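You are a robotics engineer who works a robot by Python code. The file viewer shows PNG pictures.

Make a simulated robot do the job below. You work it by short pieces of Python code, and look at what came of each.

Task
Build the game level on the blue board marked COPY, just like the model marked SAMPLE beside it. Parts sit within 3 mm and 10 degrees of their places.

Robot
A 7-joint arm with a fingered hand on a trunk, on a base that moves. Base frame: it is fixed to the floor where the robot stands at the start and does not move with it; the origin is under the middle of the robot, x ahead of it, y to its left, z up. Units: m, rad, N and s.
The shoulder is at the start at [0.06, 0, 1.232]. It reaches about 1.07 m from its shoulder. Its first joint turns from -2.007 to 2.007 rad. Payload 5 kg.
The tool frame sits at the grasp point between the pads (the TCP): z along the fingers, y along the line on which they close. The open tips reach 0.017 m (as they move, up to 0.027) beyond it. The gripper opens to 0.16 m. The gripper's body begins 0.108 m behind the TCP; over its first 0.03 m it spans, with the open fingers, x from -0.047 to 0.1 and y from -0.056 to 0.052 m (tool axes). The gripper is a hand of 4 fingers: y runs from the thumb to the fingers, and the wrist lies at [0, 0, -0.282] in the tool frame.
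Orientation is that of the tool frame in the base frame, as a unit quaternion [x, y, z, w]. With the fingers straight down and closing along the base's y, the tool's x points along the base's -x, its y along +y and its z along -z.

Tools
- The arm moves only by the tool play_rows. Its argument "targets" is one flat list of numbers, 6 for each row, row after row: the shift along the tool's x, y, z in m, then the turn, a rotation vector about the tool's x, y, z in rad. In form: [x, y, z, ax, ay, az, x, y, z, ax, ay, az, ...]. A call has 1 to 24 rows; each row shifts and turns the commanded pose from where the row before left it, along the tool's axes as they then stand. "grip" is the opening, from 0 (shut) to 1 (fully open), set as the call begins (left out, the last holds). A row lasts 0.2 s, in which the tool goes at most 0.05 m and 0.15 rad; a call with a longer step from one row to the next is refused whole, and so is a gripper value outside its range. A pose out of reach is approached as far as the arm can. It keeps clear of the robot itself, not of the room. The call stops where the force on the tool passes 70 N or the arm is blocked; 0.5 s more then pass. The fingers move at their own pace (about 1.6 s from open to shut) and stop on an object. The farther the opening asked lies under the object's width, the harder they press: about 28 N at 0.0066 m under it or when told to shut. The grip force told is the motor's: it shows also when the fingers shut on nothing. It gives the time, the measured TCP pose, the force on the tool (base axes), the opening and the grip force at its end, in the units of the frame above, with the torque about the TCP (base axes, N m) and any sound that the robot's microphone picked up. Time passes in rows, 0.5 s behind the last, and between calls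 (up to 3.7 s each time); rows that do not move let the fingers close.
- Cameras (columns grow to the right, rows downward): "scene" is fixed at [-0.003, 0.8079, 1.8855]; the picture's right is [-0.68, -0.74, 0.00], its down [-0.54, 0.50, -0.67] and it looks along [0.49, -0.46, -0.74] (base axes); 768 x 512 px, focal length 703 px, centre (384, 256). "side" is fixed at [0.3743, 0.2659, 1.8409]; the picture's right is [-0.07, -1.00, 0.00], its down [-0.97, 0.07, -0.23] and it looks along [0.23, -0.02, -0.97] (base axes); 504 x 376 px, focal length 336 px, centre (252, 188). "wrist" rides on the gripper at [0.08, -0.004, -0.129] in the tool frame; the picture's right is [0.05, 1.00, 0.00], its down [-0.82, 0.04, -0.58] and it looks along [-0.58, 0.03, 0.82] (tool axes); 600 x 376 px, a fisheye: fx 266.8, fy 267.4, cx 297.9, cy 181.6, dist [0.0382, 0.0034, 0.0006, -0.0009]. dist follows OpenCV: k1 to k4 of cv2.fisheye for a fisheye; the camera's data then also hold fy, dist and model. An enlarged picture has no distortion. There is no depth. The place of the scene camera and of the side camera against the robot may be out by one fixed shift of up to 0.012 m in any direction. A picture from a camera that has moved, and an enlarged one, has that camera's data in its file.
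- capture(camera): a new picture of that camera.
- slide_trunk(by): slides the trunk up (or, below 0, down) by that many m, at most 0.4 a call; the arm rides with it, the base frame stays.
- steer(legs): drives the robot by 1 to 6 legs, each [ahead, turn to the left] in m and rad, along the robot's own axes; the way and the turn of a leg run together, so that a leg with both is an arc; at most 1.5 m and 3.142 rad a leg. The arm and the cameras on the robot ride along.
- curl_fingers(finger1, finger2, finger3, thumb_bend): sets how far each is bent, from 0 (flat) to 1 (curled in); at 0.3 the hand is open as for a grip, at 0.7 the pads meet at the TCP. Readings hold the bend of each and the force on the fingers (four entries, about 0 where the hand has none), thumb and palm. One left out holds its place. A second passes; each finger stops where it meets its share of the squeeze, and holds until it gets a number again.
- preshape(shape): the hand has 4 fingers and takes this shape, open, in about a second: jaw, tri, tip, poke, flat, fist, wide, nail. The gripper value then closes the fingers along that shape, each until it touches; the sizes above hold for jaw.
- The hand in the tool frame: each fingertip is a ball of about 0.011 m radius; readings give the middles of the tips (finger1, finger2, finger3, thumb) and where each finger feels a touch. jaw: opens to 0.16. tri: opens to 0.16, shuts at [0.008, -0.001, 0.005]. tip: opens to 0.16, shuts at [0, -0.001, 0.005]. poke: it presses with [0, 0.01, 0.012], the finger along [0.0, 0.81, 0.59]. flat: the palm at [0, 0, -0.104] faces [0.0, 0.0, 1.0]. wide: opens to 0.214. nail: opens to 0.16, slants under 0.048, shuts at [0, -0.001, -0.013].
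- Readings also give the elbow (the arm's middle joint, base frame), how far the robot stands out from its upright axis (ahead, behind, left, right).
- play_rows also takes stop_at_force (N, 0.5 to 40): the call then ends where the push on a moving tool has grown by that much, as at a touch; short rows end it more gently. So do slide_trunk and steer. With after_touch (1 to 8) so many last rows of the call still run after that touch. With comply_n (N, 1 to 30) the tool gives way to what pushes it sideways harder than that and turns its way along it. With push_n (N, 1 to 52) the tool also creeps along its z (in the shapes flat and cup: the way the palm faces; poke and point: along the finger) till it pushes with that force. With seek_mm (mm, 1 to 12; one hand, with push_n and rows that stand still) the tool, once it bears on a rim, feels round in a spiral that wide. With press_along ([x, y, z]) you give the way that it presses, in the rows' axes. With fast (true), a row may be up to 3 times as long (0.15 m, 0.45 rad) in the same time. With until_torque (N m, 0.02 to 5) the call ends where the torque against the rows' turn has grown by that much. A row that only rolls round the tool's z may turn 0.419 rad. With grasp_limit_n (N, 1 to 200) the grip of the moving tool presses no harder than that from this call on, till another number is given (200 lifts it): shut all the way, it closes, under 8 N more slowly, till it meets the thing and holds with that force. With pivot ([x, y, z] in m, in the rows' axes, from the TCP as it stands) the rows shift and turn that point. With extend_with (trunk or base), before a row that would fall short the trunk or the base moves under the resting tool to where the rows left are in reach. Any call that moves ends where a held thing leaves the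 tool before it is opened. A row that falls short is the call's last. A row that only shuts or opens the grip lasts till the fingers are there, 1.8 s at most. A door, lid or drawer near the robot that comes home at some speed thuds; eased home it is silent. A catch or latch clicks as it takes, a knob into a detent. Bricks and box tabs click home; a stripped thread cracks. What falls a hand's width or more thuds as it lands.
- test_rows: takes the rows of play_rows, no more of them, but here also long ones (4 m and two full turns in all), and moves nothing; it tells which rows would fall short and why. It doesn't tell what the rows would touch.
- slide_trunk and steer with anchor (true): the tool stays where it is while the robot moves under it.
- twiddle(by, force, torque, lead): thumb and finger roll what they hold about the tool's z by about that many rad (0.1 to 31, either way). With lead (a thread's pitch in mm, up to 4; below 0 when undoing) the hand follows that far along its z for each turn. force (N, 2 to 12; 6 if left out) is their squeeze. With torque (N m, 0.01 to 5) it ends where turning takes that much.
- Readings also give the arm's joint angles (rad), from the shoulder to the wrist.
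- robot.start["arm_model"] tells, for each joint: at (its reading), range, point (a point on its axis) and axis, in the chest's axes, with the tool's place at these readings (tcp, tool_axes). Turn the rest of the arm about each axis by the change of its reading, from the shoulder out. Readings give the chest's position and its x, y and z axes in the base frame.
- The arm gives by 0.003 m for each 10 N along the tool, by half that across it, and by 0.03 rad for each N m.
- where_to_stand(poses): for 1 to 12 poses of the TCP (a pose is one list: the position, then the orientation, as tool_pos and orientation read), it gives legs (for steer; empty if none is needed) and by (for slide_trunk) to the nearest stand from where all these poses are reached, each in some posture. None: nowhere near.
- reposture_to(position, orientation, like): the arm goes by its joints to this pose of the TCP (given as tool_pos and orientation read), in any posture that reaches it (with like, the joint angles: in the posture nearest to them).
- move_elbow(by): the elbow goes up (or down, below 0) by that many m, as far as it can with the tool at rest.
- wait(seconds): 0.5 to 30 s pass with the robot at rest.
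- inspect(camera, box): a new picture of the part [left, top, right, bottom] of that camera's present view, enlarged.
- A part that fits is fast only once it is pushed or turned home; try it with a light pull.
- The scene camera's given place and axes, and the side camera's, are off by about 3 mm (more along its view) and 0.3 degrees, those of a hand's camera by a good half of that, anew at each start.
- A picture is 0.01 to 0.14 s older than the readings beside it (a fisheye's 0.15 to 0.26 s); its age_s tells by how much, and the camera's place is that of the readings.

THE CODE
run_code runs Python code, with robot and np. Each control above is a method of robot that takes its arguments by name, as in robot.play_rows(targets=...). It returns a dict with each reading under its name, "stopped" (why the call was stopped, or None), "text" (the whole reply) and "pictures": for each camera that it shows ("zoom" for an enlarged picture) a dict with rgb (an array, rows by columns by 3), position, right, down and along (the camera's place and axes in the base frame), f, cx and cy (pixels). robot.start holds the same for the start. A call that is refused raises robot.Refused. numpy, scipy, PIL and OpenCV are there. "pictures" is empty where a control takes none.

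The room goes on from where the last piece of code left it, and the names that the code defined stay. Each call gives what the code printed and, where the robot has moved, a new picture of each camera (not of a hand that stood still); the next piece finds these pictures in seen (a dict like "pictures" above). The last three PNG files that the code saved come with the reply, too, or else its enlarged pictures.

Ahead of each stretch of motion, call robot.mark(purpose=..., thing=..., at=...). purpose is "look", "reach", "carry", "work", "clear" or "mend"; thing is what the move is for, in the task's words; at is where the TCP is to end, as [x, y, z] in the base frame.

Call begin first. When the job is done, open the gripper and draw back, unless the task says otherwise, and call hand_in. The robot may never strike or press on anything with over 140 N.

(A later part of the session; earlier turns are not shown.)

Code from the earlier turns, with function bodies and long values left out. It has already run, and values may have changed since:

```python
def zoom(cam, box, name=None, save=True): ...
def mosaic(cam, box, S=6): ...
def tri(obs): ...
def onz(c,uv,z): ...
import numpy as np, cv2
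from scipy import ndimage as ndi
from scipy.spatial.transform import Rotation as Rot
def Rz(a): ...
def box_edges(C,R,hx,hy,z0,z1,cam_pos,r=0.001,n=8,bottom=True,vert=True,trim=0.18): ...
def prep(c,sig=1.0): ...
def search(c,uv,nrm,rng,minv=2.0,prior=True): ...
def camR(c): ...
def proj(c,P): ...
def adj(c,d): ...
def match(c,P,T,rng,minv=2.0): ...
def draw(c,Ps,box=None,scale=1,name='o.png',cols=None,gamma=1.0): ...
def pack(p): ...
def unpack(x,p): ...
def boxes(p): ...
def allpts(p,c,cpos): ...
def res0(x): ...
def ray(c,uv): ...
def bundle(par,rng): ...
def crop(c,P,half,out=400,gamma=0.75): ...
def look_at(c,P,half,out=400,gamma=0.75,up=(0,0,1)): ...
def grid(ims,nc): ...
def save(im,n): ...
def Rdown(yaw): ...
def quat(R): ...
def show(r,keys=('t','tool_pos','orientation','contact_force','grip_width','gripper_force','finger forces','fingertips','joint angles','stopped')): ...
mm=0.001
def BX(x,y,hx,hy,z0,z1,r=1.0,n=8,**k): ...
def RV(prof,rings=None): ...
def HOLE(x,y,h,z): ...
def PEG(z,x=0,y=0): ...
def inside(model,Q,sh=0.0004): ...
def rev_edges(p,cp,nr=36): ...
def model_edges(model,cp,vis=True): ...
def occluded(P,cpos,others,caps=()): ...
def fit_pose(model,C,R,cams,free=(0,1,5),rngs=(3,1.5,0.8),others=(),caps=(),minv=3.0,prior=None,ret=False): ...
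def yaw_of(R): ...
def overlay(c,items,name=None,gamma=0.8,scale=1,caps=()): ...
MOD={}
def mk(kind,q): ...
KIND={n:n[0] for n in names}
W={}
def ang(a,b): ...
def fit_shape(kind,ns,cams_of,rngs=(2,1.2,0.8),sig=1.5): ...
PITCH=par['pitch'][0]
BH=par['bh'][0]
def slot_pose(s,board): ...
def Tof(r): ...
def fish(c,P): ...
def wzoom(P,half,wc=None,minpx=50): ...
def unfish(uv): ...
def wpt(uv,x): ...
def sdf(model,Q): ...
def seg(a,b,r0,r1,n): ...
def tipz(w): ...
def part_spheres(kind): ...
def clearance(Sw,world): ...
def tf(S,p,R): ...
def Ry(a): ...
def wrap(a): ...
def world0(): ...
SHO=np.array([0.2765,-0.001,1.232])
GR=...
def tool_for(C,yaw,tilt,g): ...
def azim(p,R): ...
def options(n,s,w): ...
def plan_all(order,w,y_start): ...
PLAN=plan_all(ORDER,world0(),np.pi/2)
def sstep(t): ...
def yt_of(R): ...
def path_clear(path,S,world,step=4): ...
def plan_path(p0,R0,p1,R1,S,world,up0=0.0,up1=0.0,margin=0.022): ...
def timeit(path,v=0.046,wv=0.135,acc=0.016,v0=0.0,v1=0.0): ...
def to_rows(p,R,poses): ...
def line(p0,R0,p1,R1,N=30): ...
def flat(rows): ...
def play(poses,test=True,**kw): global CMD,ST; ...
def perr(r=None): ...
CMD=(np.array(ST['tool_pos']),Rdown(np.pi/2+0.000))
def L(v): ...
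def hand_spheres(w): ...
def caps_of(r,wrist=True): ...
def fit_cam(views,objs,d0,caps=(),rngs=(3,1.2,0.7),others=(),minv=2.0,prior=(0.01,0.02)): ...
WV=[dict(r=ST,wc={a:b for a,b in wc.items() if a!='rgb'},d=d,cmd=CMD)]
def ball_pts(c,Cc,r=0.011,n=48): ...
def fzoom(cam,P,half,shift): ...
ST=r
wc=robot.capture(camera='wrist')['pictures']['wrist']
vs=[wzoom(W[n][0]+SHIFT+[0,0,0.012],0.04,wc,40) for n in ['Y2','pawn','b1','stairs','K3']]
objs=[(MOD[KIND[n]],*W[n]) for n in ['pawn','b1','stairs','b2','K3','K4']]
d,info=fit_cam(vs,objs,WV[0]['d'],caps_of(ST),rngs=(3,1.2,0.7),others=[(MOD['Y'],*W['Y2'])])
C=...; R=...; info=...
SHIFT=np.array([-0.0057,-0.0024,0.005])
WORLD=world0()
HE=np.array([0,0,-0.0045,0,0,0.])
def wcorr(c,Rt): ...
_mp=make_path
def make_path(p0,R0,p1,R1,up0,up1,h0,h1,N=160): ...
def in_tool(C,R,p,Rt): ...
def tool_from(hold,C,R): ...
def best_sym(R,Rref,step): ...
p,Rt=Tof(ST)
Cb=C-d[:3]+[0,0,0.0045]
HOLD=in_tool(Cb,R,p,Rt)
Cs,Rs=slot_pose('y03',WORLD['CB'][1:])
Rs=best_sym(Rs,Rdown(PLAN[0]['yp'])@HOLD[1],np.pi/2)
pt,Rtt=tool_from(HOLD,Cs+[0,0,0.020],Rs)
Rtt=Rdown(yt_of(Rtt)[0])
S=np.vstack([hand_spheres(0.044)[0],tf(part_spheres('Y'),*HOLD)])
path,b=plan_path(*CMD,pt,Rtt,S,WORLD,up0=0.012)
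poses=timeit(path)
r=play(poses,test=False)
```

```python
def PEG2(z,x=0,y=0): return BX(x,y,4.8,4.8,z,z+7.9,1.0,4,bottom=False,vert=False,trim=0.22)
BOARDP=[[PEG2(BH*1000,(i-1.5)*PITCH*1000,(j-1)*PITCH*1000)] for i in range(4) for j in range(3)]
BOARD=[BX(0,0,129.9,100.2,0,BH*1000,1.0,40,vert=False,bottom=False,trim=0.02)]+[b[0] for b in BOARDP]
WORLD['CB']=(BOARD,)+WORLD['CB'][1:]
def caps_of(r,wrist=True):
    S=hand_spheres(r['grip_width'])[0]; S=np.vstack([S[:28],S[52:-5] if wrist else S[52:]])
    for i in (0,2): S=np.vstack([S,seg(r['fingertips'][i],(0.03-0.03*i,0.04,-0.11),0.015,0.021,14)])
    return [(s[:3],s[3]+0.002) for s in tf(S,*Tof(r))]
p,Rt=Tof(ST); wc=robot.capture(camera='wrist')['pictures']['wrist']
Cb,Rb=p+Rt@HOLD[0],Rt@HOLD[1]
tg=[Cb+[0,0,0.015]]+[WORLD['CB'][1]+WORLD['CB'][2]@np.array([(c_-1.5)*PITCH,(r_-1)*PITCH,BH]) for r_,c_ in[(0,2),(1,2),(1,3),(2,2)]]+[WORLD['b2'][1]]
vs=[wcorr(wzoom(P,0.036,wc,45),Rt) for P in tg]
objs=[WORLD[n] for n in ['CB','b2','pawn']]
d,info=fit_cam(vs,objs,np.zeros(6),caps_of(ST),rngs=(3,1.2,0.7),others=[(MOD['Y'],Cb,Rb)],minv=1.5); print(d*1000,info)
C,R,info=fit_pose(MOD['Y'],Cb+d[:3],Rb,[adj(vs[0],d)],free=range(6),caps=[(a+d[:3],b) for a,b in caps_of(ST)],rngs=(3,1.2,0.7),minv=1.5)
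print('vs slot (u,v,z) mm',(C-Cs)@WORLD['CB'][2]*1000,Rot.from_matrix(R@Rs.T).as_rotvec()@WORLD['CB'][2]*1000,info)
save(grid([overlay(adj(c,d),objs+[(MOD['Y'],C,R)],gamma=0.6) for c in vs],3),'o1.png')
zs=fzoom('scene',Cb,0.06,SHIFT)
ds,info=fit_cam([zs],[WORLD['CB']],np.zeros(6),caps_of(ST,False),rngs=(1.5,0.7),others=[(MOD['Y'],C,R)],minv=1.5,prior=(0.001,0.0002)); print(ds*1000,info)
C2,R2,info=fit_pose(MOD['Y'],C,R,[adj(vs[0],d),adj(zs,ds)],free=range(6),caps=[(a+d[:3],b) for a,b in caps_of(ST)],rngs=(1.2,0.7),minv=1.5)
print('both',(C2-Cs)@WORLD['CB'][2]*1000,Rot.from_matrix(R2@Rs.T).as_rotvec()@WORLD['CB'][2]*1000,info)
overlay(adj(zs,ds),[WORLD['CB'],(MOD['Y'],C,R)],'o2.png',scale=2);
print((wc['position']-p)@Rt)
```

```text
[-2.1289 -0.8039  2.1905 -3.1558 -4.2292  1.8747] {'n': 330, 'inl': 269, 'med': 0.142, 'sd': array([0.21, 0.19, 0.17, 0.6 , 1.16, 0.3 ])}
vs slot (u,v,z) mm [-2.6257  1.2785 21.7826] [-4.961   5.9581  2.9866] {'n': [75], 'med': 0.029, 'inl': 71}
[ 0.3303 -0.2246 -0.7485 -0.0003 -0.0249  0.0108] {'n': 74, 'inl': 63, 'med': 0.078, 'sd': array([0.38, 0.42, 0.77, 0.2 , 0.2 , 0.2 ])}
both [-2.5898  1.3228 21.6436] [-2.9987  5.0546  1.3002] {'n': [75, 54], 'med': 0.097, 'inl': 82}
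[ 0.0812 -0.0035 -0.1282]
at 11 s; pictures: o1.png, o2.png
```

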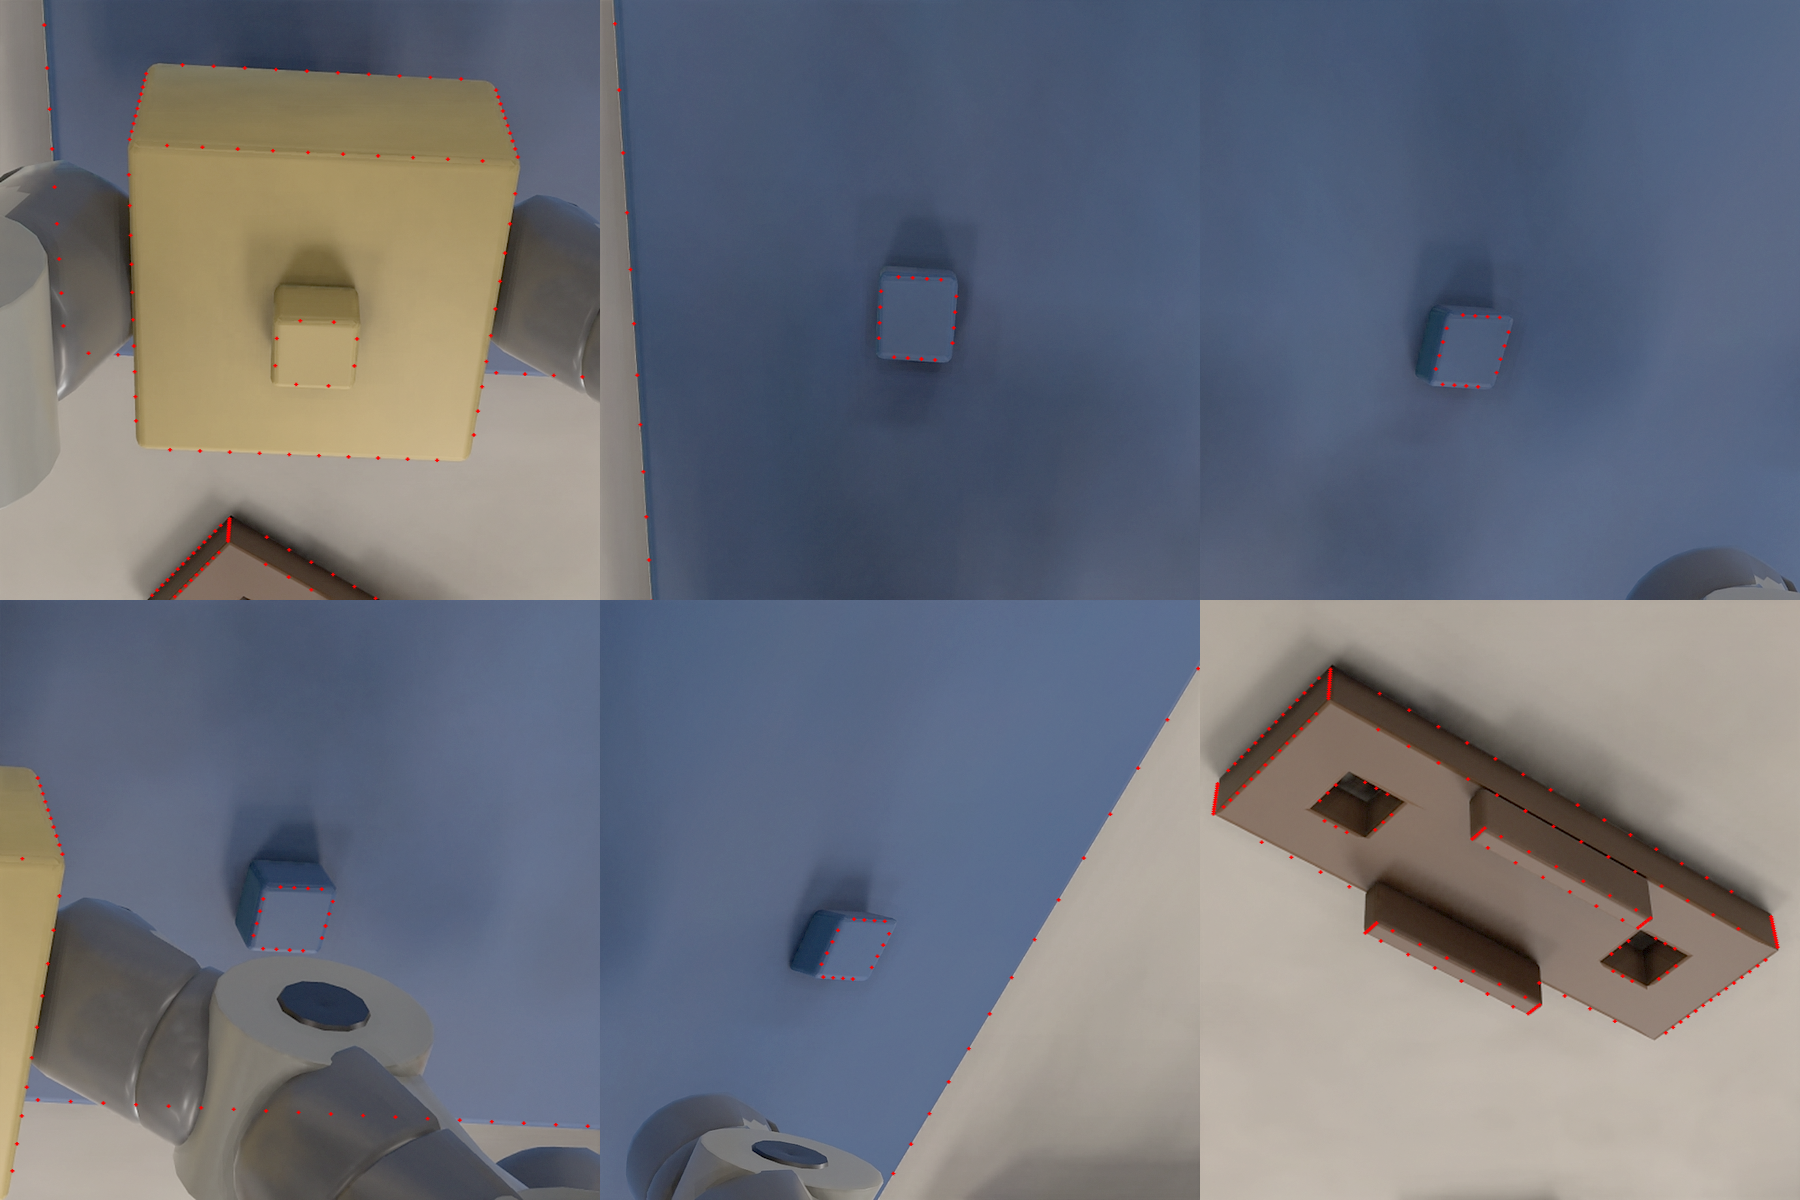

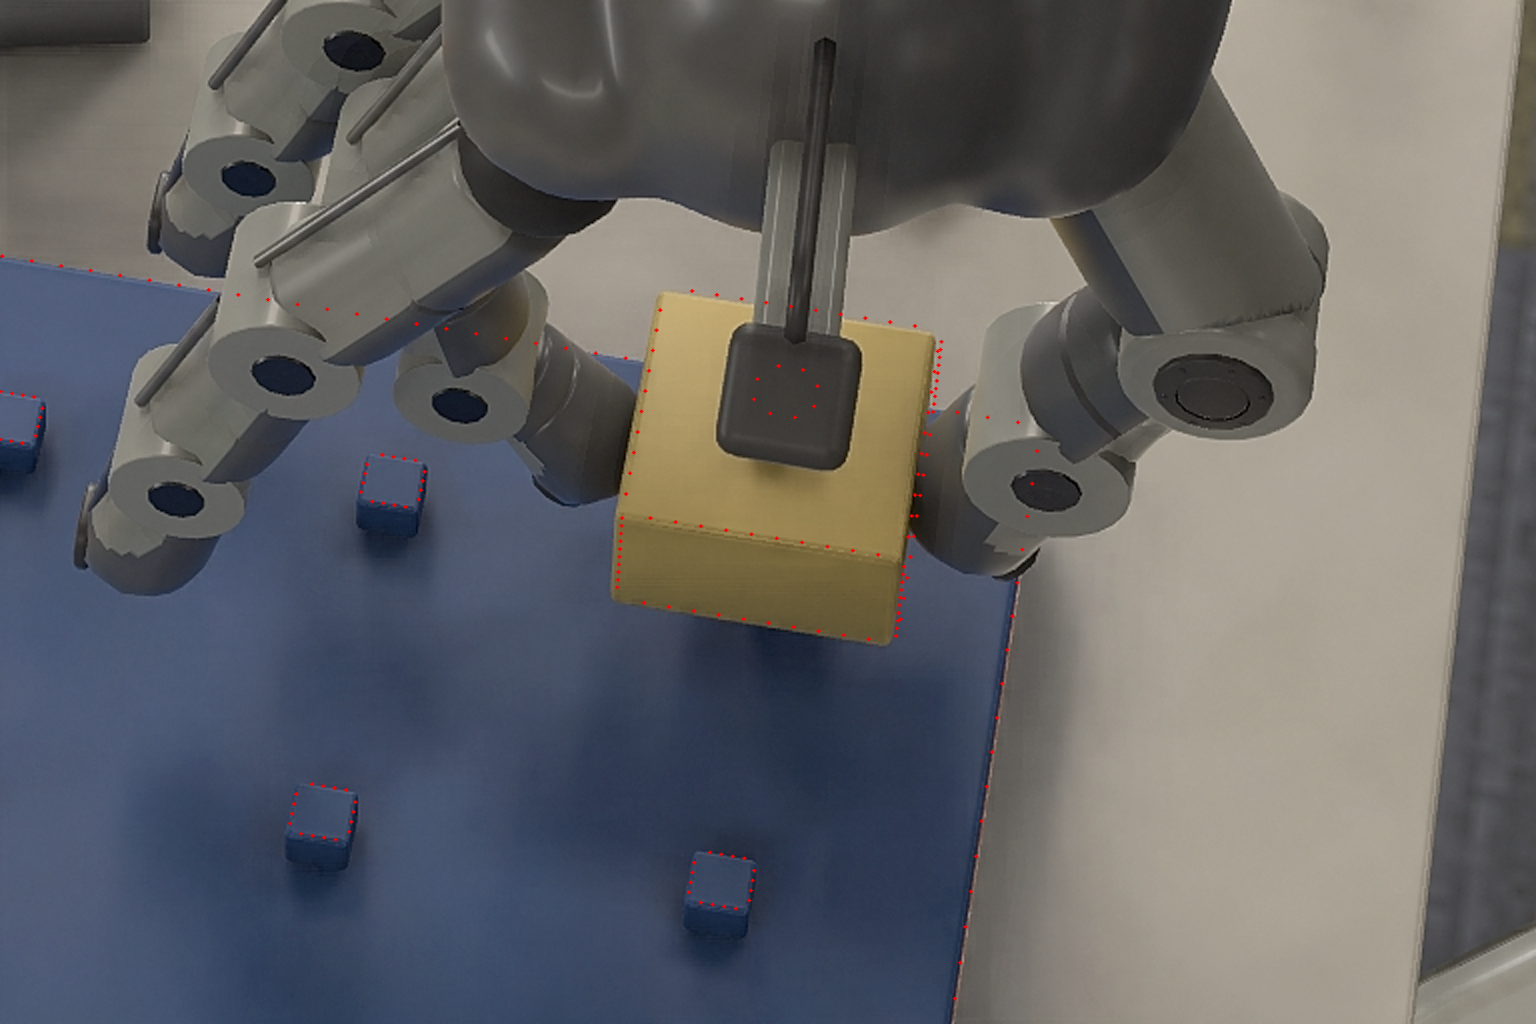

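```python
Rc=WORLD['CB'][2]
zsa=adj(zs,ds)
C3,R3,info=fit_pose(MOD['Y'],C,R,[zsa],free=(0,1),rngs=(2,1.2,0.7),minv=1.5,caps=caps_of(ST,False)[:28]); print('scene only',(C3-Cs)@Rc*1000,info)
# per-peg residuals in both views
for nm,cams in (('wrist',[adj(c,d) for c in vs]),('scene',[zsa])):
    for (r_,c_) in [(0,2),(1,2),(1,3),(2,2),(2,3)]:
        m=[PEG2(0)]; Cp=WORLD['CB'][1]+Rc@np.array([(c_-1.5)*PITCH,(r_-1)*PITCH,BH])
        cc=[c for c in cams if (abs(proj(c,Cp)[0]-np.array(c['rgb'].shape[1::-1])/2)<np.array(c['rgb'].shape[1::-1])/2-25).all()]
        if not cc: continue
        C4,_,info=fit_pose(m,Cp,Rc,cc[:1],free=(0,1),rngs=(1.2,0.7),minv=1.0); print(nm,r_,c_,((C4-Cp)@Rc*1000).round(2),info)
print({a:b for a,b in zs.items() if a not in('rgb','_im')})
for c in vs[:2]: print({a:b for a,b in c.items() if a not in('rgb','_im','_R')})
```

```text
scene only [-3.3837  2.1804 21.7826] {'n': [81], 'med': 0.114, 'inl': 68}
wrist 0 2 [-0.05  0.05  0.  ] {'n': [16], 'med': 0.127, 'inl': 11}
wrist 1 2 [0.15 0.09 0.  ] {'n': [16], 'med': 0.171, 'inl': 10}
wrist 1 3 [ 0.5  -0.23  0.  ] {'n': [16], 'med': 0.086, 'inl': 16}
wrist 2 2 [0.2  0.38 0.  ] {'n': [16], 'med': 0.14, 'inl': 10}
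scene 0 2 [-0.    0.31  0.  ] {'n': [16], 'med': 0.062, 'inl': 16}
scene 1 2 [-0.01  0.26  0.  ] {'n': [15], 'med': 0.128, 'inl': 13}
scene 1 3 [0.07 0.45 0.  ] {'n': [16], 'med': 0.058, 'inl': 14}
{'position': array([-0.0079,  0.8062,  1.8872]), 'right': array([-0.678 , -0.7351, -0.0013]), 'down': array([-0.545 ,  0.5038, -0.6703]), 'along': array([ 0.4934, -0.4537, -0.7421]), 'f': 4139.3, 'cx': 57.4, 'cy': -347.2, 'age_s': 0.099, '_R': array([[-0.678 , -0.545 ,  0.4934],
       [-0.7351,  0.5038, -0.4537],
       [-0.0013, -0.6703, -0.7421]])}
{'position': array([0.4103, 0.2982, 0.9438]), 'right': array([0.7742, 0.633 , 0.0004]), 'down': array([ 0.5179, -0.6338,  0.5745]), 'along': array([ 0.3639, -0.4445, -0.8185]), 'f': 1249.5, 'cx': 306.8, 'cy': 375.3, 'age_s': 0.182}
{'position': array([0.4103, 0.2982, 0.9438]), 'right': array([0.7742, 0.633 , 0.0004]), 'down': array([ 0.5179, -0.6338,  0.5745]), 'along': array([ 0.3639, -0.4445, -0.8185]), 'f': 1154.3, 'cx': 294.2, 'cy': 924.9, 'age_s': 0.182}
at 11 s; pictures: none, as the robot has not moved
```

```python
r=robot.wait(seconds=0.5); ST=r; print(r['text']); print(perr())
def meas1():
    p,Rt=Tof(ST); wc=robot.capture(camera='wrist')['pictures']['wrist']
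    vs=[wcorr(wzoom(P,0.036,wc,45),Rt) for P in tg]
    Cb,Rb=p+Rt@HOLD[0],Rt@HOLD[1]
    d,info=fit_cam(vs,objs,np.zeros(6),caps_of(ST),rngs=(3,1.2,0.7),others=[(MOD['Y'],Cb,Rb)],minv=1.5); print(d*1000,info)
    C,R,info=fit_pose(MOD['Y'],Cb+d[:3],Rb,[adj(vs[0],d)],free=range(6),caps=[(a+d[:3],b) for a,b in caps_of(ST)],rngs=(3,1.2,0.7),minv=1.5)
    print('vs slot (u,v,z) mm',(C-Cs)@Rc*1000,Rot.from_matrix(R@Rs.T).as_rotvec()@Rc*1000,info)
    zs=fzoom('scene',Cb,0.06,SHIFT)
    ds,info=fit_cam([zs],[WORLD['CB']],np.zeros(6),caps_of(ST,False),rngs=(1.5,0.7),others=[(MOD['Y'],C,R)],minv=1.5,prior=(0.001,0.0002)); print(ds*1000,info)
    C3,R3,info=fit_pose(MOD['Y'],C,R,[adj(zs,ds)],free=(0,1),rngs=(2,1.2,0.7),minv=1.5,caps=caps_of(ST,False)[:28]); print('scene only',(C3-Cs)@Rc*1000,info)
    print('cam in tool',(wc['position']-p)@Rt, 'tool',p)
    return C,R,d,wc
C,R,d,wc=meas1()
```

```text
t: 11.2
tool_pos: [0.4612, 0.235, 0.8111]
orientation: [0.45, 0.893, 0.002, -0.002]
contact_force: [-0.1, -0.9, -0.4]
mean force: [0.12, 0.0, -0.32]
wrist_torque: [0.0, 0.01, -0.01]
grip_width: 0.0407
gripper_force: 10.5
shape: tip
bend: [0.27, 0.6, 0.27, 0.6]
finger forces: [0.0, 8.4, 0.1, 0.0, 8.4, 0.0]
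fingertips: [[0.0294, 0.0937, 0.0052], [0.0001, 0.0314, 0.0055], [-0.0302, 0.0944, 0.0056], [0.0008, -0.0307, 0.0038]]
touch: [-, [-0.0001, 0.0224, 0.0057], -, [0.0005, -0.0216, 0.0039]]
joint angles: [-0.763, 0.756, 0.134, 2.48, 0.803, -0.147, -0.499]
elbow: [0.4875, 0.2074, 1.4868]
trunk travel left (down, up): [-0.841, 0.149]
robot x, y, heading: [0.2168, 0.0005, 0.001]
stands out: [0.354, 0.302, 0.345, 0.345]
chest position: [0.2177, 0.0003, 1.2324]
chest axes: [[1.0, 0.0001, -0.0001], [-0.0001, 1.0, -0.0002], [0.0001, 0.0002, 1.0]]
err mm [ 1.   1.9 -1. ] mrad [5.4 1.8 5. ]
[-1.8779  0.1227  1.9638 -2.2823 -3.3603  2.1936] {'n': 327, 'inl': 271, 'med': 0.118, 'sd': array([0.21, 0.2 , 0.18, 0.62, 1.18, 0.32])}
vs slot (u,v,z) mm [-3.1191  2.2041 21.5717] [-4.3795  7.6467  3.6803] {'n': [75], 'med': 0.031, 'inl': 73}
[ 0.3626 -0.2594 -0.7772 -0.0005 -0.0249  0.0044] {'n': 73, 'inl': 63, 'med': 0.078, 'sd': array([0.38, 0.41, 0.76, 0.2 , 0.2 , 0.2 ])}
scene only [-3.6588  2.6571 21.5717] {'n': [85], 'med': 0.124, 'inl': 68}
cam in tool [ 0.0814 -0.003  -0.1281] tool [0.4612 0.235  0.8111]
at 11 s; pictures: scene, wrist, side, 107_zoom.png, 108_zoom.png, 109_zoom.png
```

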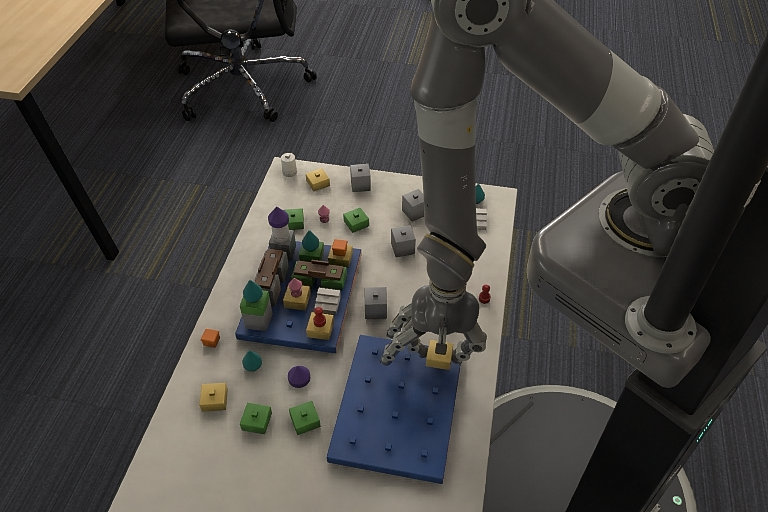

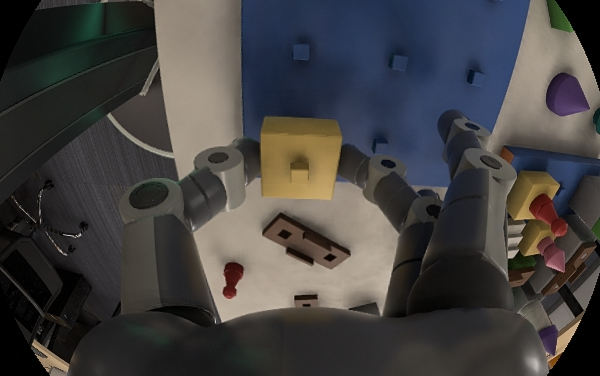

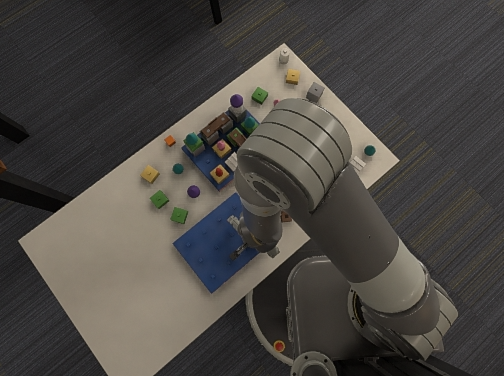

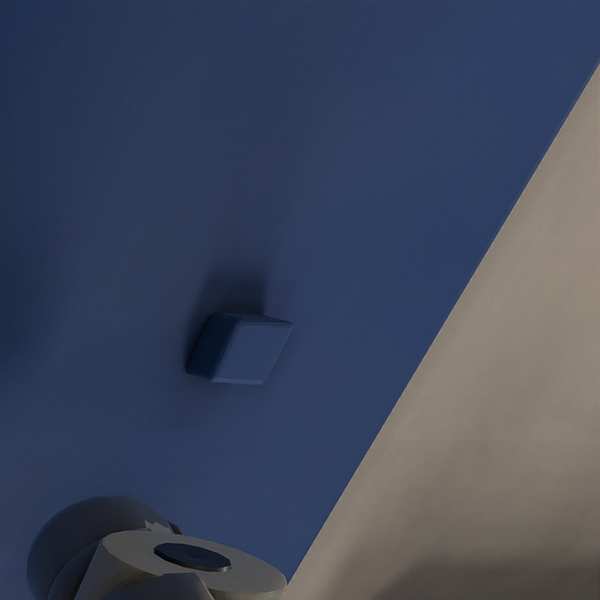

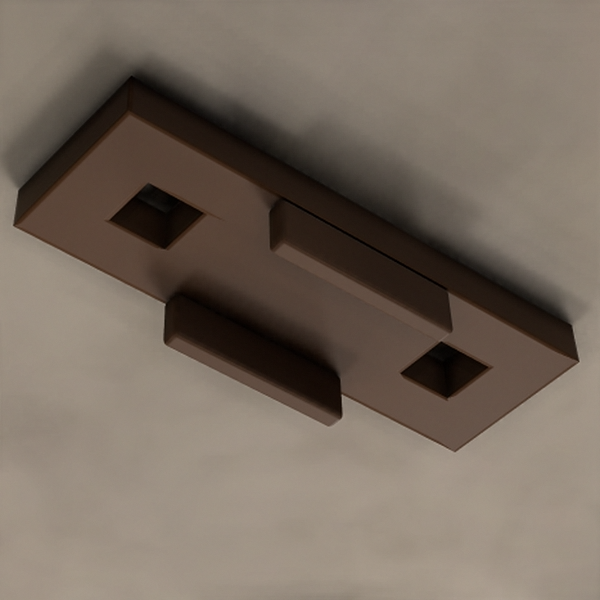

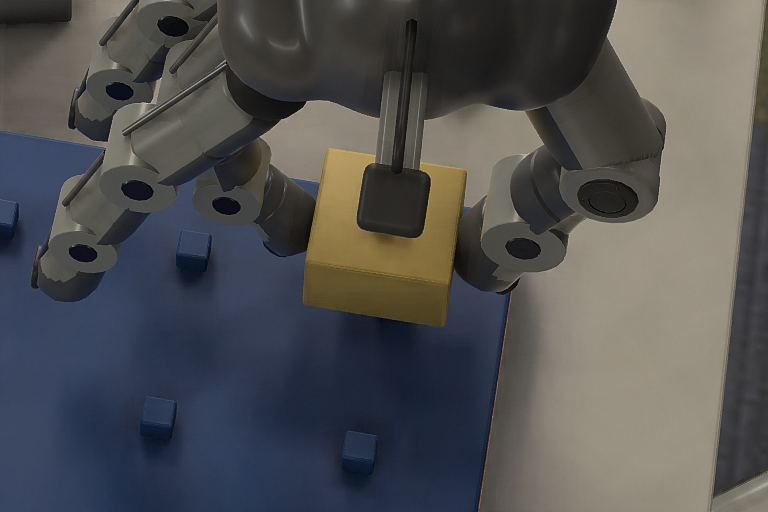

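```python
WV.append(dict(r=ST,wc={a:b for a,b in wc.items() if a!='rgb'},d=d,cmd=CMD,he=HE.copy(),shift=SHIFT.copy()))
def moved(C,R,C2,R2,pose):
    "pose of the tool after the rigid move that takes (C,R) to (C2,R2)"
    dR=R2@R.T; return C2+dR@(pose[0]-C),dR@pose[1]
Cm=Cs+Rc@np.array([-3.4,2.25,21.5])*mm
p1,R1=moved(Cm,R,Cs+[0,0,0.0105],Rs,CMD)
poses=timeit(line(*CMD,p1,R1),v=0.008,acc=0.008); poses+= [poses[-1]]*1; print(len(poses))
r=play(poses,test=False); print(r['tool_pos'],perr(),r['bend'])
C,R,d,wc=meas1(); save(np.zeros((8,8,3),np.uint8),'o1.png')
```

```text
4
[0.4615, 0.2315, 0.8011] err mm [ 1.2  2.4 -0.1] mrad [ 0.9  2.7 -2. ] [0.27, 0.6, 0.27, 0.6]
[-1.0662 -0.2275  0.8954  0.5224 -2.3231  1.4864] {'n': 318, 'inl': 256, 'med': 0.122, 'sd': array([0.18, 0.16, 0.16, 0.52, 1.05, 0.41])}
vs slot (u,v,z) mm [ 1.3939  0.0719 11.1108] [-2.8397  0.7339 -5.1955] {'n': [77], 'med': 0.028, 'inl': 73}
[ 0.4265 -0.2637 -0.9205 -0.0071 -0.0328 -0.0151] {'n': 65, 'inl': 56, 'med': 0.081, 'sd': array([0.4 , 0.44, 0.82, 0.2 , 0.2 , 0.2 ])}
scene only [ 0.0451  0.4412 11.1108] {'n': [78], 'med': 0.1, 'inl': 62}
cam in tool [ 0.0804 -0.004  -0.1288] tool [0.4615 0.2315 0.8011]
at 12 s; pictures: scene, wrist, side, o1.png
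```

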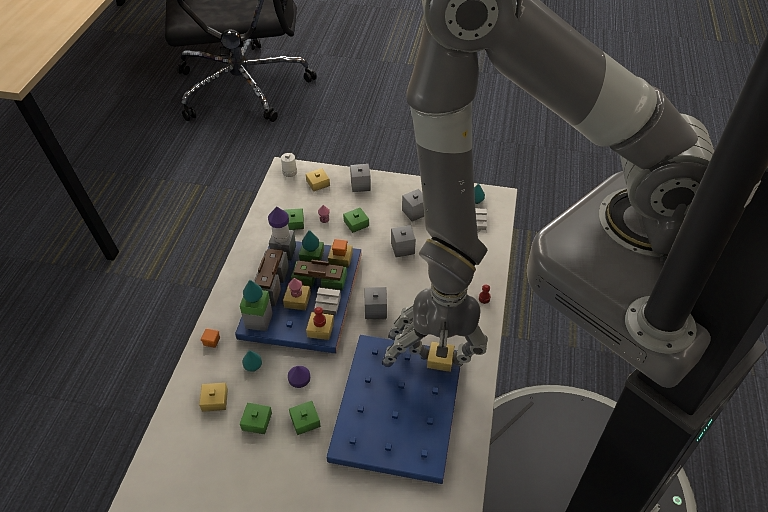

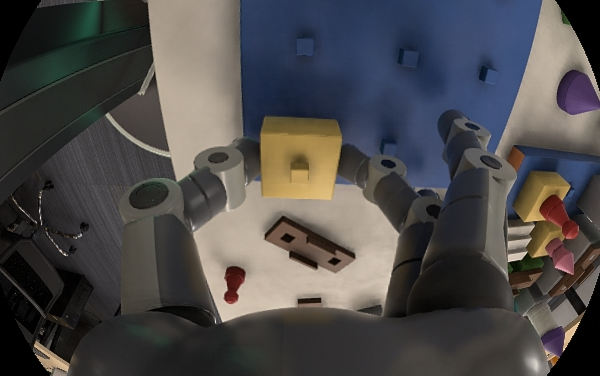

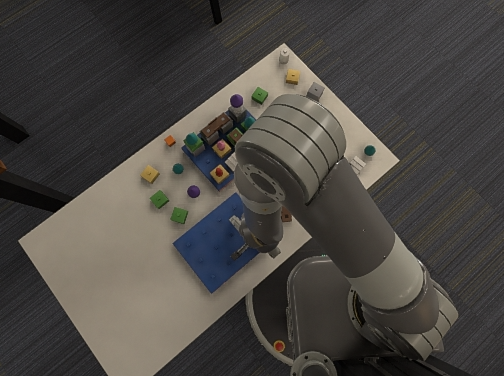

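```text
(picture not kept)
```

```python
p,Rt=Tof(ST); wc=robot.capture(camera='wrist')['pictures']['wrist']
vs=[wcorr(wzoom(P,0.036,wc,45),Rt) for P in tg]
Cb,Rb=p+Rt@HOLD[0],Rt@HOLD[1]
for ob in (objs,objs[:1]):
    d,info=fit_cam(vs,ob,np.zeros(6),caps_of(ST),rngs=(3,1.2,0.7),others=[(MOD['Y'],Cb,Rb)],minv=1.5); print(d*1000,info)
    C,R,info=fit_pose(MOD['Y'],Cb+d[:3],Rb,[adj(vs[0],d)],free=range(6),caps=[(a+d[:3],b) for a,b in caps_of(ST)],rngs=(3,1.2,0.7),minv=1.5)
    print('vs slot (u,v,z) mm',(C-Cs)@Rc*1000,Rot.from_matrix(R@Rs.T).as_rotvec()@Rc*1000,info)
    ca=adj(vs[0],d); print('block in cam',(C-ca['position'])@camR(ca))
zs=fzoom('scene',Cb,0.06,SHIFT)
save(grid([overlay(adj(c,d),objs+[(MOD['Y'],C,R)],gamma=0.6) for c in (vs[0],vs[1],vs[3])],3),'o1.png')
overlay(adj(zs,ds),[WORLD['CB'],(MOD['Y'],C,R)],'o2.png',scale=1.6);
```

```text
[-1.0583 -0.2217  0.9023  0.4953 -2.2717  1.4799] {'n': 317, 'inl': 254, 'med': 0.118, 'sd': array([0.18, 0.16, 0.16, 0.53, 1.04, 0.41])}
vs slot (u,v,z) mm [ 1.3921  0.0722 11.117 ] [-2.915   0.7984 -5.1795] {'n': [77], 'med': 0.028, 'inl': 73}
block in cam [ 0.0007 -0.0209  0.1709]
[-1.1479 -0.5127  0.9069  2.1137 -2.1095  2.1669] {'n': 94, 'inl': 83, 'med': 0.133, 'sd': array([0.41, 0.37, 0.28, 1.73, 2.41, 1.47])}
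vs slot (u,v,z) mm [ 1.3583  0.009  11.0107] [-2.0819  2.2341 -4.5059] {'n': [76], 'med': 0.027, 'inl': 72}
block in cam [ 0.0007 -0.0209  0.1709]
at 12 s; pictures: o1.png, o2.png
```

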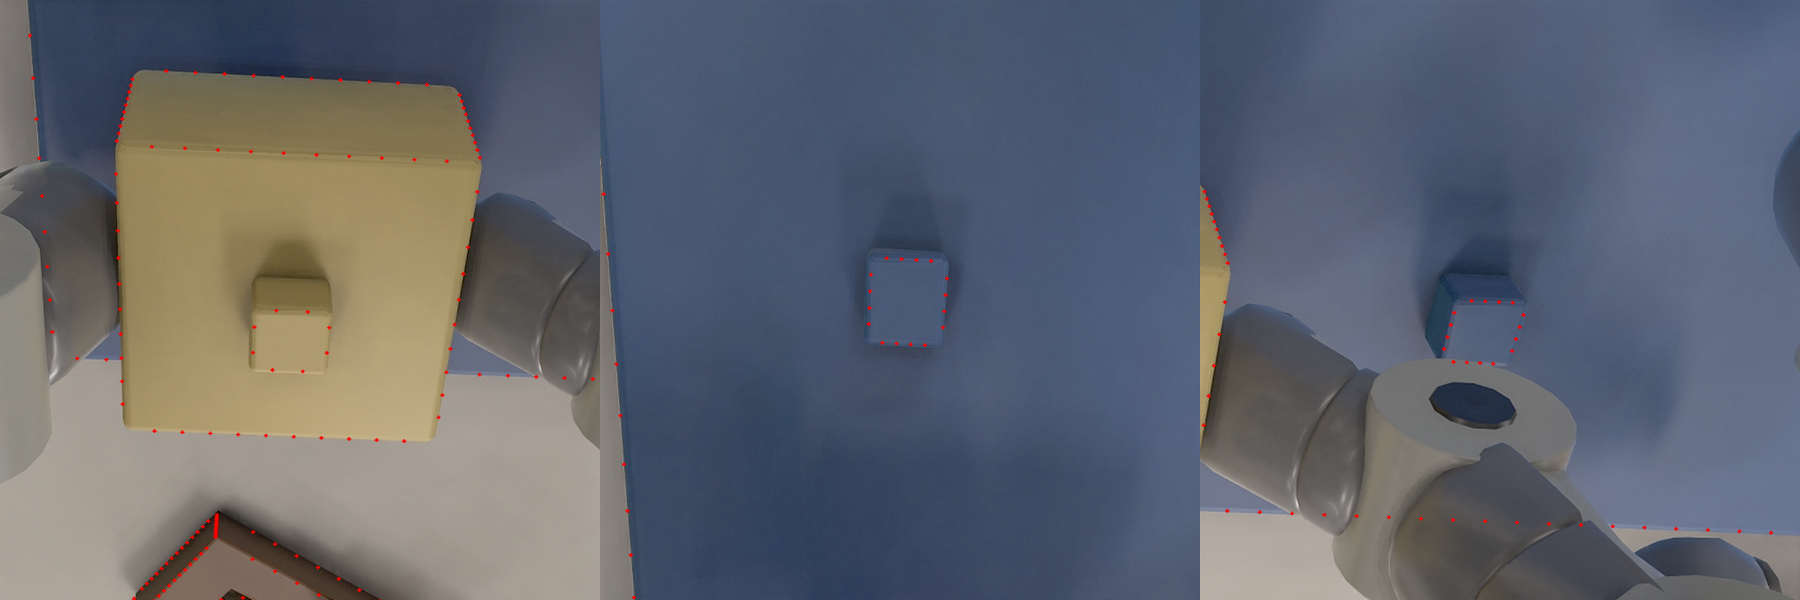

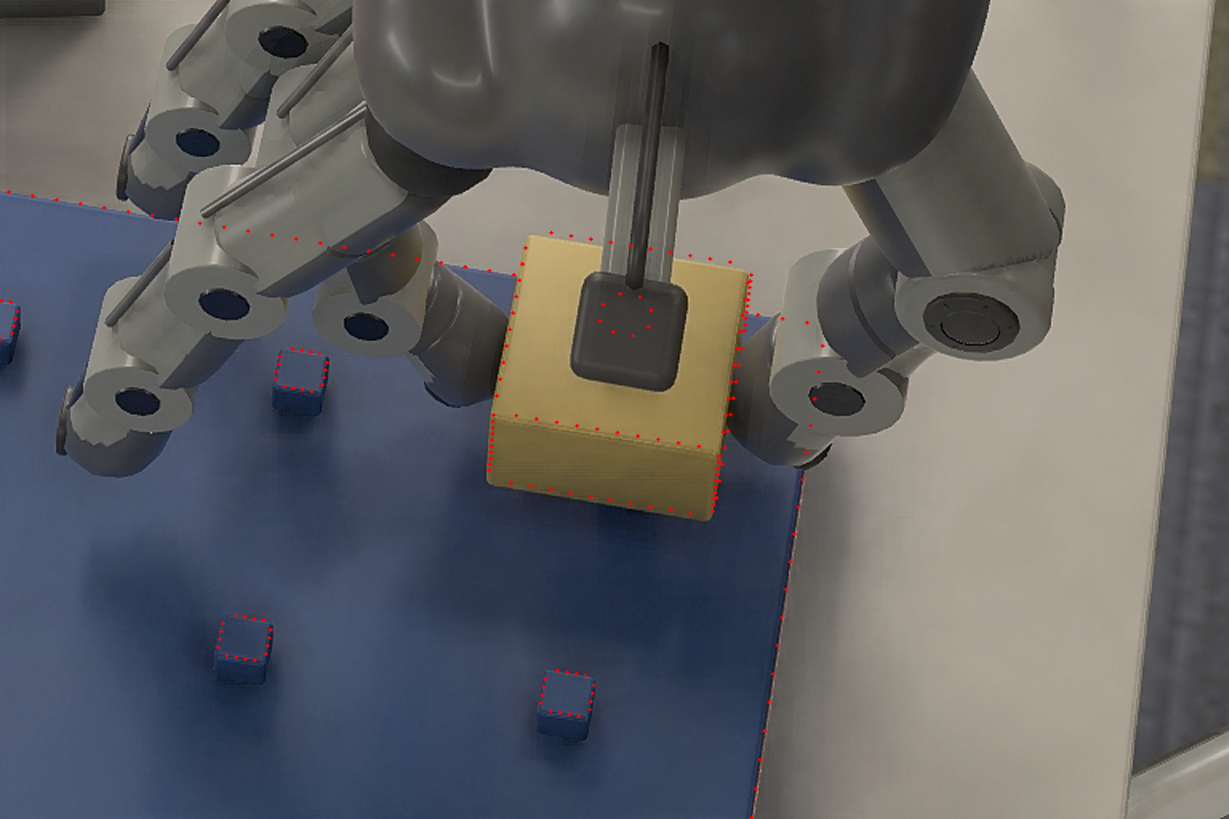

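```python
r=robot.wait(seconds=1.0); ST=r; print(r['tool_pos'],r['orientation'],perr(),r['joint angles'],r['chest position'])
C,R,d,wc=meas1(); save(np.zeros((8,8,3),np.uint8),'o1.png')
```

```text
[0.4617, 0.2313, 0.8011] [0.455, 0.891, 0.0, 0.003] err mm [ 1.4  2.2 -0.1] mrad [ 0.9  2.7 -2. ] [-0.738, 0.794, 0.154, 2.475, 0.801, -0.195, -0.475] [0.2177, 0.0002, 1.2324]
[-1.7429  0.3034  0.5462  1.0655 -3.7376  1.8186] {'n': 318, 'inl': 248, 'med': 0.124, 'sd': array([0.2 , 0.16, 0.17, 0.53, 1.14, 0.39])}
vs slot (u,v,z) mm [ 0.8849  0.0956 10.8879] [-1.4961  0.6605 -5.1599] {'n': [77], 'med': 0.027, 'inl': 72}
[ 0.4323 -0.2794 -0.9518 -0.0082 -0.0344 -0.0163] {'n': 66, 'inl': 56, 'med': 0.085, 'sd': array([0.4 , 0.44, 0.83, 0.2 , 0.21, 0.2 ])}
scene only [ 0.4428  0.5402 10.8879] {'n': [77], 'med': 0.098, 'inl': 63}
cam in tool [ 0.0804 -0.004  -0.1289] tool [0.4617 0.2313 0.8011]
at 13 s; pictures: scene, wrist, side, o1.png
```

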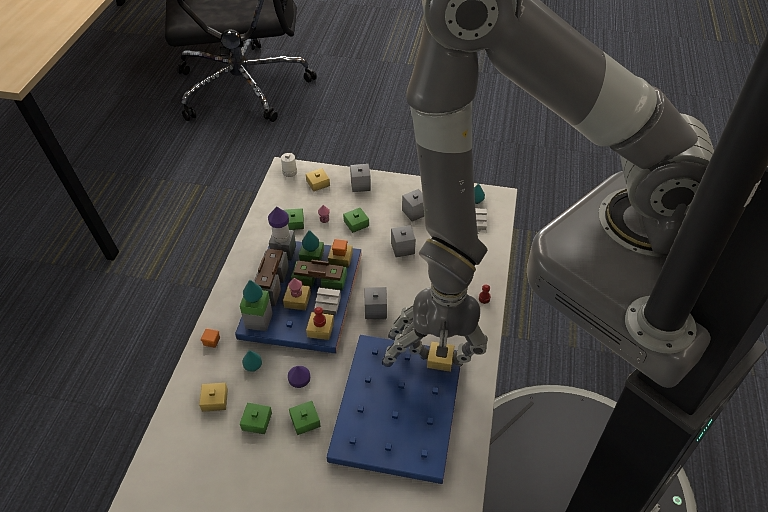

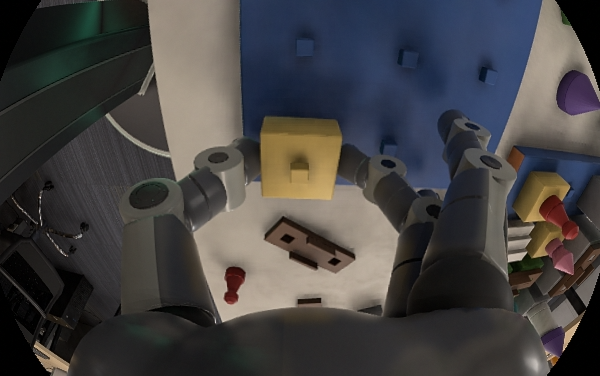

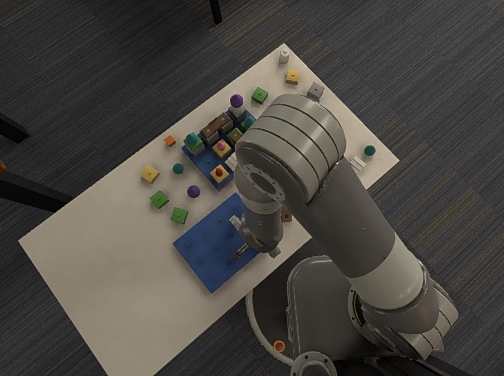

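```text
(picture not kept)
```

```python
WV.append(dict(r=ST,wc={a:b for a,b in wc.items() if a!='rgb'},d=d,cmd=CMD,he=HE.copy(),shift=SHIFT.copy()))
p0_,R0_=CMD; du=Rc@np.array([-0.55,-0.15,0])*mm
poses=[(p0_+du*min(1,i/1.0)+[0,0,-z*mm],R0_) for i,z in zip(range(1,7),[1.5,3.5,5.5,7.5,9.5,10.9])]
poses+=[poses[-1]]*2
r=play(poses,test=False,stop_at_force=5); print(r['text']); print(perr())
C,R,d,wc=meas1(); save(np.zeros((8,8,3),np.uint8),'o1.png')
```

```text
t: 15.0
tool_pos: [0.4617, 0.2311, 0.7909]
orientation: [0.455, 0.891, 0.0, 0.003]
contact_force: [-1.0, -0.1, 1.4]
mean force: [-0.12, -0.2, 0.95]
wrist_torque: [-0.03, 0.07, 0.0]
grip_width: 0.0408
gripper_force: 10.6
shape: tip
bend: [0.27, 0.6, 0.27, 0.6]
finger forces: [0.0, 9.0, 0.0, 0.0, 10.7, 0.0]
fingertips: [[0.0294, 0.0937, 0.0052], [0.0001, 0.0314, 0.0055], [-0.0302, 0.0944, 0.0056], [0.0, -0.0315, 0.0035]]
touch: [-, [0.0002, 0.0242, 0.0057], -, [0.0012, -0.022, 0.006]]
joint angles: [-0.721, 0.833, 0.169, 2.459, 0.792, -0.225, -0.461]
elbow: [0.5088, 0.2101, 1.4624]
joints allow a turn about the tool's z of: [4.014, -5.061]
trunk travel left (down, up): [-0.841, 0.149]
robot x, y, heading: [0.2168, 0.0005, 0.001]
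stands out: [0.372, 0.302, 0.345, 0.345]
chest position: [0.2177, 0.0002, 1.2324]
chest axes: [[1.0, 0.0, 0.0], [0.0, 1.0, -0.0002], [0.0, 0.0002, 1.0]]
err mm [1.9 1.6 0.6] mrad [ 0.9  2.7 -2. ]
[-1.0865  1.1162  1.1658 -0.7264 -4.7901  2.751 ] {'n': 354, 'inl': 295, 'med': 0.153, 'sd': array([0.15, 0.15, 0.15, 0.49, 0.96, 0.31])}
vs slot (u,v,z) mm [0.278  0.1671 0.2104] [-3.4237  4.1005 -4.2098] {'n': [78], 'med': 0.032, 'inl': 73}
[ 0.2773 -0.1012 -0.5833 -0.0126 -0.0287 -0.0016] {'n': 61, 'inl': 52, 'med': 0.071, 'sd': array([0.37, 0.41, 0.74, 0.2 , 0.2 , 0.2 ])}
scene only [0.0144 0.6711 0.2104] {'n': [79], 'med': 0.104, 'inl': 67}
cam in tool [ 0.0809 -0.0051 -0.1275] tool [0.4617 0.2311 0.7909]
at 15 s; pictures: scene, wrist, side, o1.png
```

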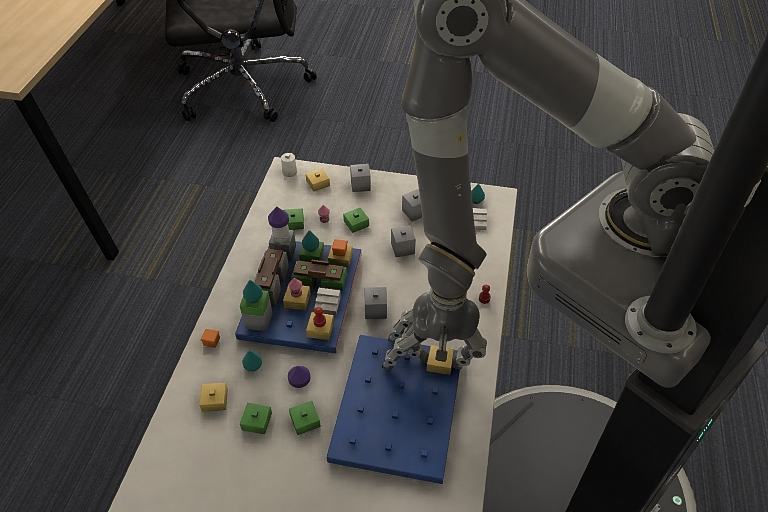

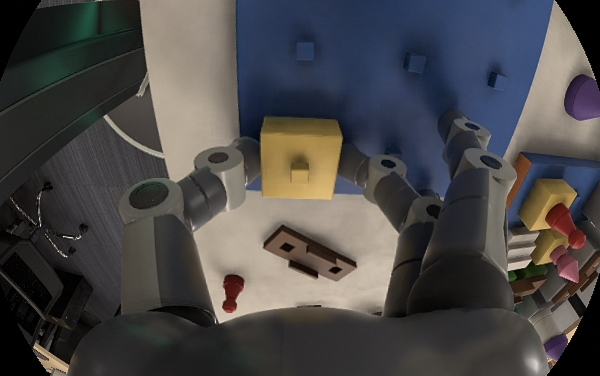

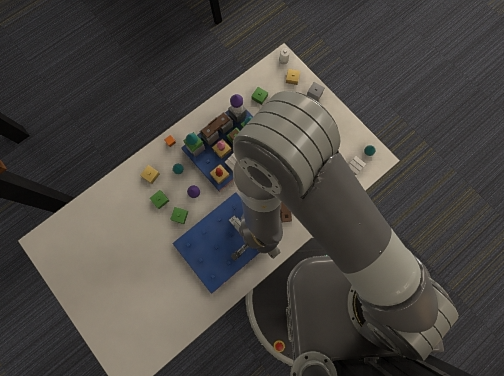

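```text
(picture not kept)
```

```python
WORLD['y03_']=(MOD['Y'],np.r_[C[:2],Cs[2]],Rz(yaw_of(R)))
_hs=hand_spheres
IDLE2=True
def hand_spheres(w):
    S,n=_hs(w)
    if IDLE2:
        S=np.vstack([S[:52]]+[np.vstack([seg((x,0.094,0.0056),(x,0.07,-0.05),0.0115,0.015,6),[[x,0.110,-0.003,0.0115]]]) for x in(0.03,-0.03)]+[S[52:]])
    return S,n
def caps_of(r,wrist=True):
    S=_hs(r['grip_width'])[0]; S=np.vstack([S[:28],S[52:-5] if wrist else S[52:]])
    for i in (0,2): S=np.vstack([S,seg(r['fingertips'][i],(0.03-0.03*i,0.04,-0.11),0.015,0.021,14)])
    return [(s[:3],s[3]+0.002) for s in tf(S,*Tof(r))]
GR.update(stairs=(0.044,0.0135),bridge=(0.032,0.0135),peg=(0.0096,0.036))
ORDER=[('K2','k23'),('stairs','s01'),('G4','g02'),('Y1','y11'),('Y3','y00'),('G1','g13'),('G3','g12'),('K1','k22'),('K3','k21'),('K4','k20'),('G2','g20'),
 ('b2','bb'),('b1','bf'),('gem','gem'),('tree1','t13'),('chest','chest'),('pawn','pawn'),('tree2','t20'),('tower','tower'),('roof','roof')]
def check_opts(order,w):
    w=dict(w)
    for n,s in order:
        o=options(n,s,w); print(n,s,len(o),sorted({round(np.degrees(x['yg'])) for x in o})[:12],sorted({(round(np.degrees(x['yp'])),round(x['c2'][0]*1000)) for x in o})[:12])
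        del w[n]; w[s+'_']=(MOD[KIND[n]],*slot_pose(s,w['CB'][1:]))
check_opts(ORDER,WORLD)
```

```text
K2 k23 3 [-102, -12, 78] [(126, 27)]
stairs s01 1 [-137] [(216, 6)]
G4 g02 0 [] []
Y1 y11 1 [74] [(126, 3)]
Y3 y00 2 [52, 142] [(216, 9)]
G1 g13 1 [-36] [(-54, 9)]
G3 g12 2 [37, 127] [(126, 6)]
K1 k22 4 [-126, -36, 54, 144] [(36, 8)]
K3 k21 6 [-120, -30, 150] [(36, 8), (216, 7)]
K4 k20 2 [-41] [(36, 29), (216, 7)]
G2 g20 8 [-104, -14] [(-54, 9), (36, 15), (126, 10), (216, 15)]
b2 bb 0 [] []
b1 bf 4 [-136, 44] [(-54, 5), (126, 4)]
gem gem 0 [] []
tree1 t13 60 [-165, -150, -135, -120, -105, -90, -75, -60, -45, -30, -15, 0] [(-84, 7), (-69, 4), (-54, 4)]
chest chest 2 [34, 124] [(-54, 5)]
pawn pawn 260 [-135, -120, -105, -90, -75, -60, -45, -30, -15, 0, 15, 30] [(-69, 6), (-54, 7), (81, 14), (96, 18), (111, 18), (126, 19), (141, 18), (156, 18), (171, 17), (186, 18), (201, 18), (216, 19)]
tree2 t20 126 [15, 30, 45, 60, 75, 90] [(-84, 9), (-69, 11), (-54, 11), (-39, 11), (-24, 9), (-9, 8), (6, 9), (21, 11), (36, 11), (51, 11), (66, 9), (81, 8)]
tower tower 19 [-101, -86, -71, 79, 94, 109] [(-99, 24), (-84, 20), (-84, 21), (-69, 19), (-69, 20), (-9, 14), (-9, 24), (6, 18), (21, 14), (21, 17), (81, 17), (81, 24)]
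roof roof 168 [30, 45, 60, 75, 90, 105, 135, 150] [(-99, 14), (-84, 14), (-69, 14), (-54, 14), (-39, 14), (-24, 14), (-9, 14), (6, 14), (21, 14), (36, 14), (51, 14), (66, 14)]
at 15 s; pictures: none, as the robot has not moved
```

```python
OFF=np.array([0.0012,0.0018,0.0])
def brief(r): print('t',r['t'],r['tool_pos'],perr(),'w',r['grip_width'],'F',r.get('mean force',r['contact_force']),'bend',r['bend'],'ff',r['finger forces'],'q',r['joint angles'],r['stopped'] or '', r.get('sound','') or '')
NAME=dict(Y='yellow block',G='green block',K='grey block',stairs='white stairs',bridge='brown bridge',tower='white tower',tree='teal tree',roof='purple roof',gem='pink gem',pawn='red pawn',chest='orange chest')
def checked(poses):
    rows=to_rows(*CMD,poses)
    if len(rows)>24:
        rows=to_rows(*CMD,poses[len(poses)%2::2]+[poses[-1]])
    t=robot.test_rows(targets=flat(rows))['text']
    if not t.startswith('every row is in reach'): print(t); raise RuntimeError('out of reach')
def plan_reach(n,yg,tilt=0,g=None,ow=None,above=0.0,up0=0.02,up1=0.02,margin=0.022):
    g=g or GR[KIND[n]]; ow=ow or g[0]+0.014
    pg,Rg=tool_for(WORLD[n][1],yg,np.radians(tilt),g); pg=pg+[0,0,above]
    path,b=plan_path(CMD[0]+OFF,CMD[1],pg,Rg,hand_spheres(ow)[0],WORLD,up0=up0,up1=up1 if above==0 else 0,margin=margin)
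    poses=[(p-OFF,R) for p,R in timeit(path)]
    print('reach',n,'h',b[2:],'rows',len(poses),'zmax %.3f'%max(p[2] for p,R in poses),'end clearance',clearance(tf(hand_spheres(ow)[0],pg,Rg),{a:b for a,b in WORLD.items() if a!=n})[:2])
    checked(poses); return poses,pg
def yaw_near(n,deg,step=90,off=0):
    y0=np.degrees(yaw_of(WORLD[n][2]))+off; return np.radians(y0+np.round((deg-y0)/step)*step)
poses,pg=plan_reach('K2',yaw_near('K2',78))
robot.mark(purpose='clear',thing='yellow block',at=L(CMD[0]+[0,0,0.03]))
r=robot.play_rows(targets=[0.0]*6,grip=0.058/0.16); ST=r; brief(r); print(r['fingertips'])
robot.mark(purpose='reach',thing='grey block',at=L(pg))
r=play(poses,test=False); brief(r); print(r['fingertips'],r.get('touch'))
```

```text
reach K2 h (0.07, 0.07) rows 14 zmax 0.865 end clearance (np.float64(0.010595882924611862), 'G2')
t 16.5 [0.4617, 0.2311, 0.7911] err mm [1.9 1.6 0.8] mrad [ 1.8 -0.  -2. ] w 0.0618 F [-0.27, -0.02, 1.13] bend [0.03, 0.54, 0.03, 0.55] ff [0.1, 1.8, 0.1, 0.0, 0.1, 0.1] q [-0.719, 0.833, 0.173, 2.461, 0.792, -0.229, -0.459]  
[[0.0306, 0.1233, -0.0149], [0.0, 0.0432, 0.0058], [-0.0298, 0.1234, -0.0142], [0.0008, -0.0408, 0.0038]]
t 19.8 [0.7981, -0.0318, 0.7939] err mm [ 1.4  1.6 -1.4] mrad [-2.2 -1.8  1.7] w 0.0584 F [0.6, 0.6, 0.1] bend [0.02, 0.56, 0.02, 0.55] ff [0.0, 0.0, 0.0, 0.0, 0.0, 0.0] q [0.019, 0.946, -0.051, 1.813, -0.009, 0.445, -1.614]  
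[[0.0303, 0.1239, -0.015], [0.0004, 0.0388, 0.0059], [-0.0298, 0.1244, -0.0155], [0.0008, -0.0408, 0.0038]] None
at 20 s; pictures: scene, wrist, side
```

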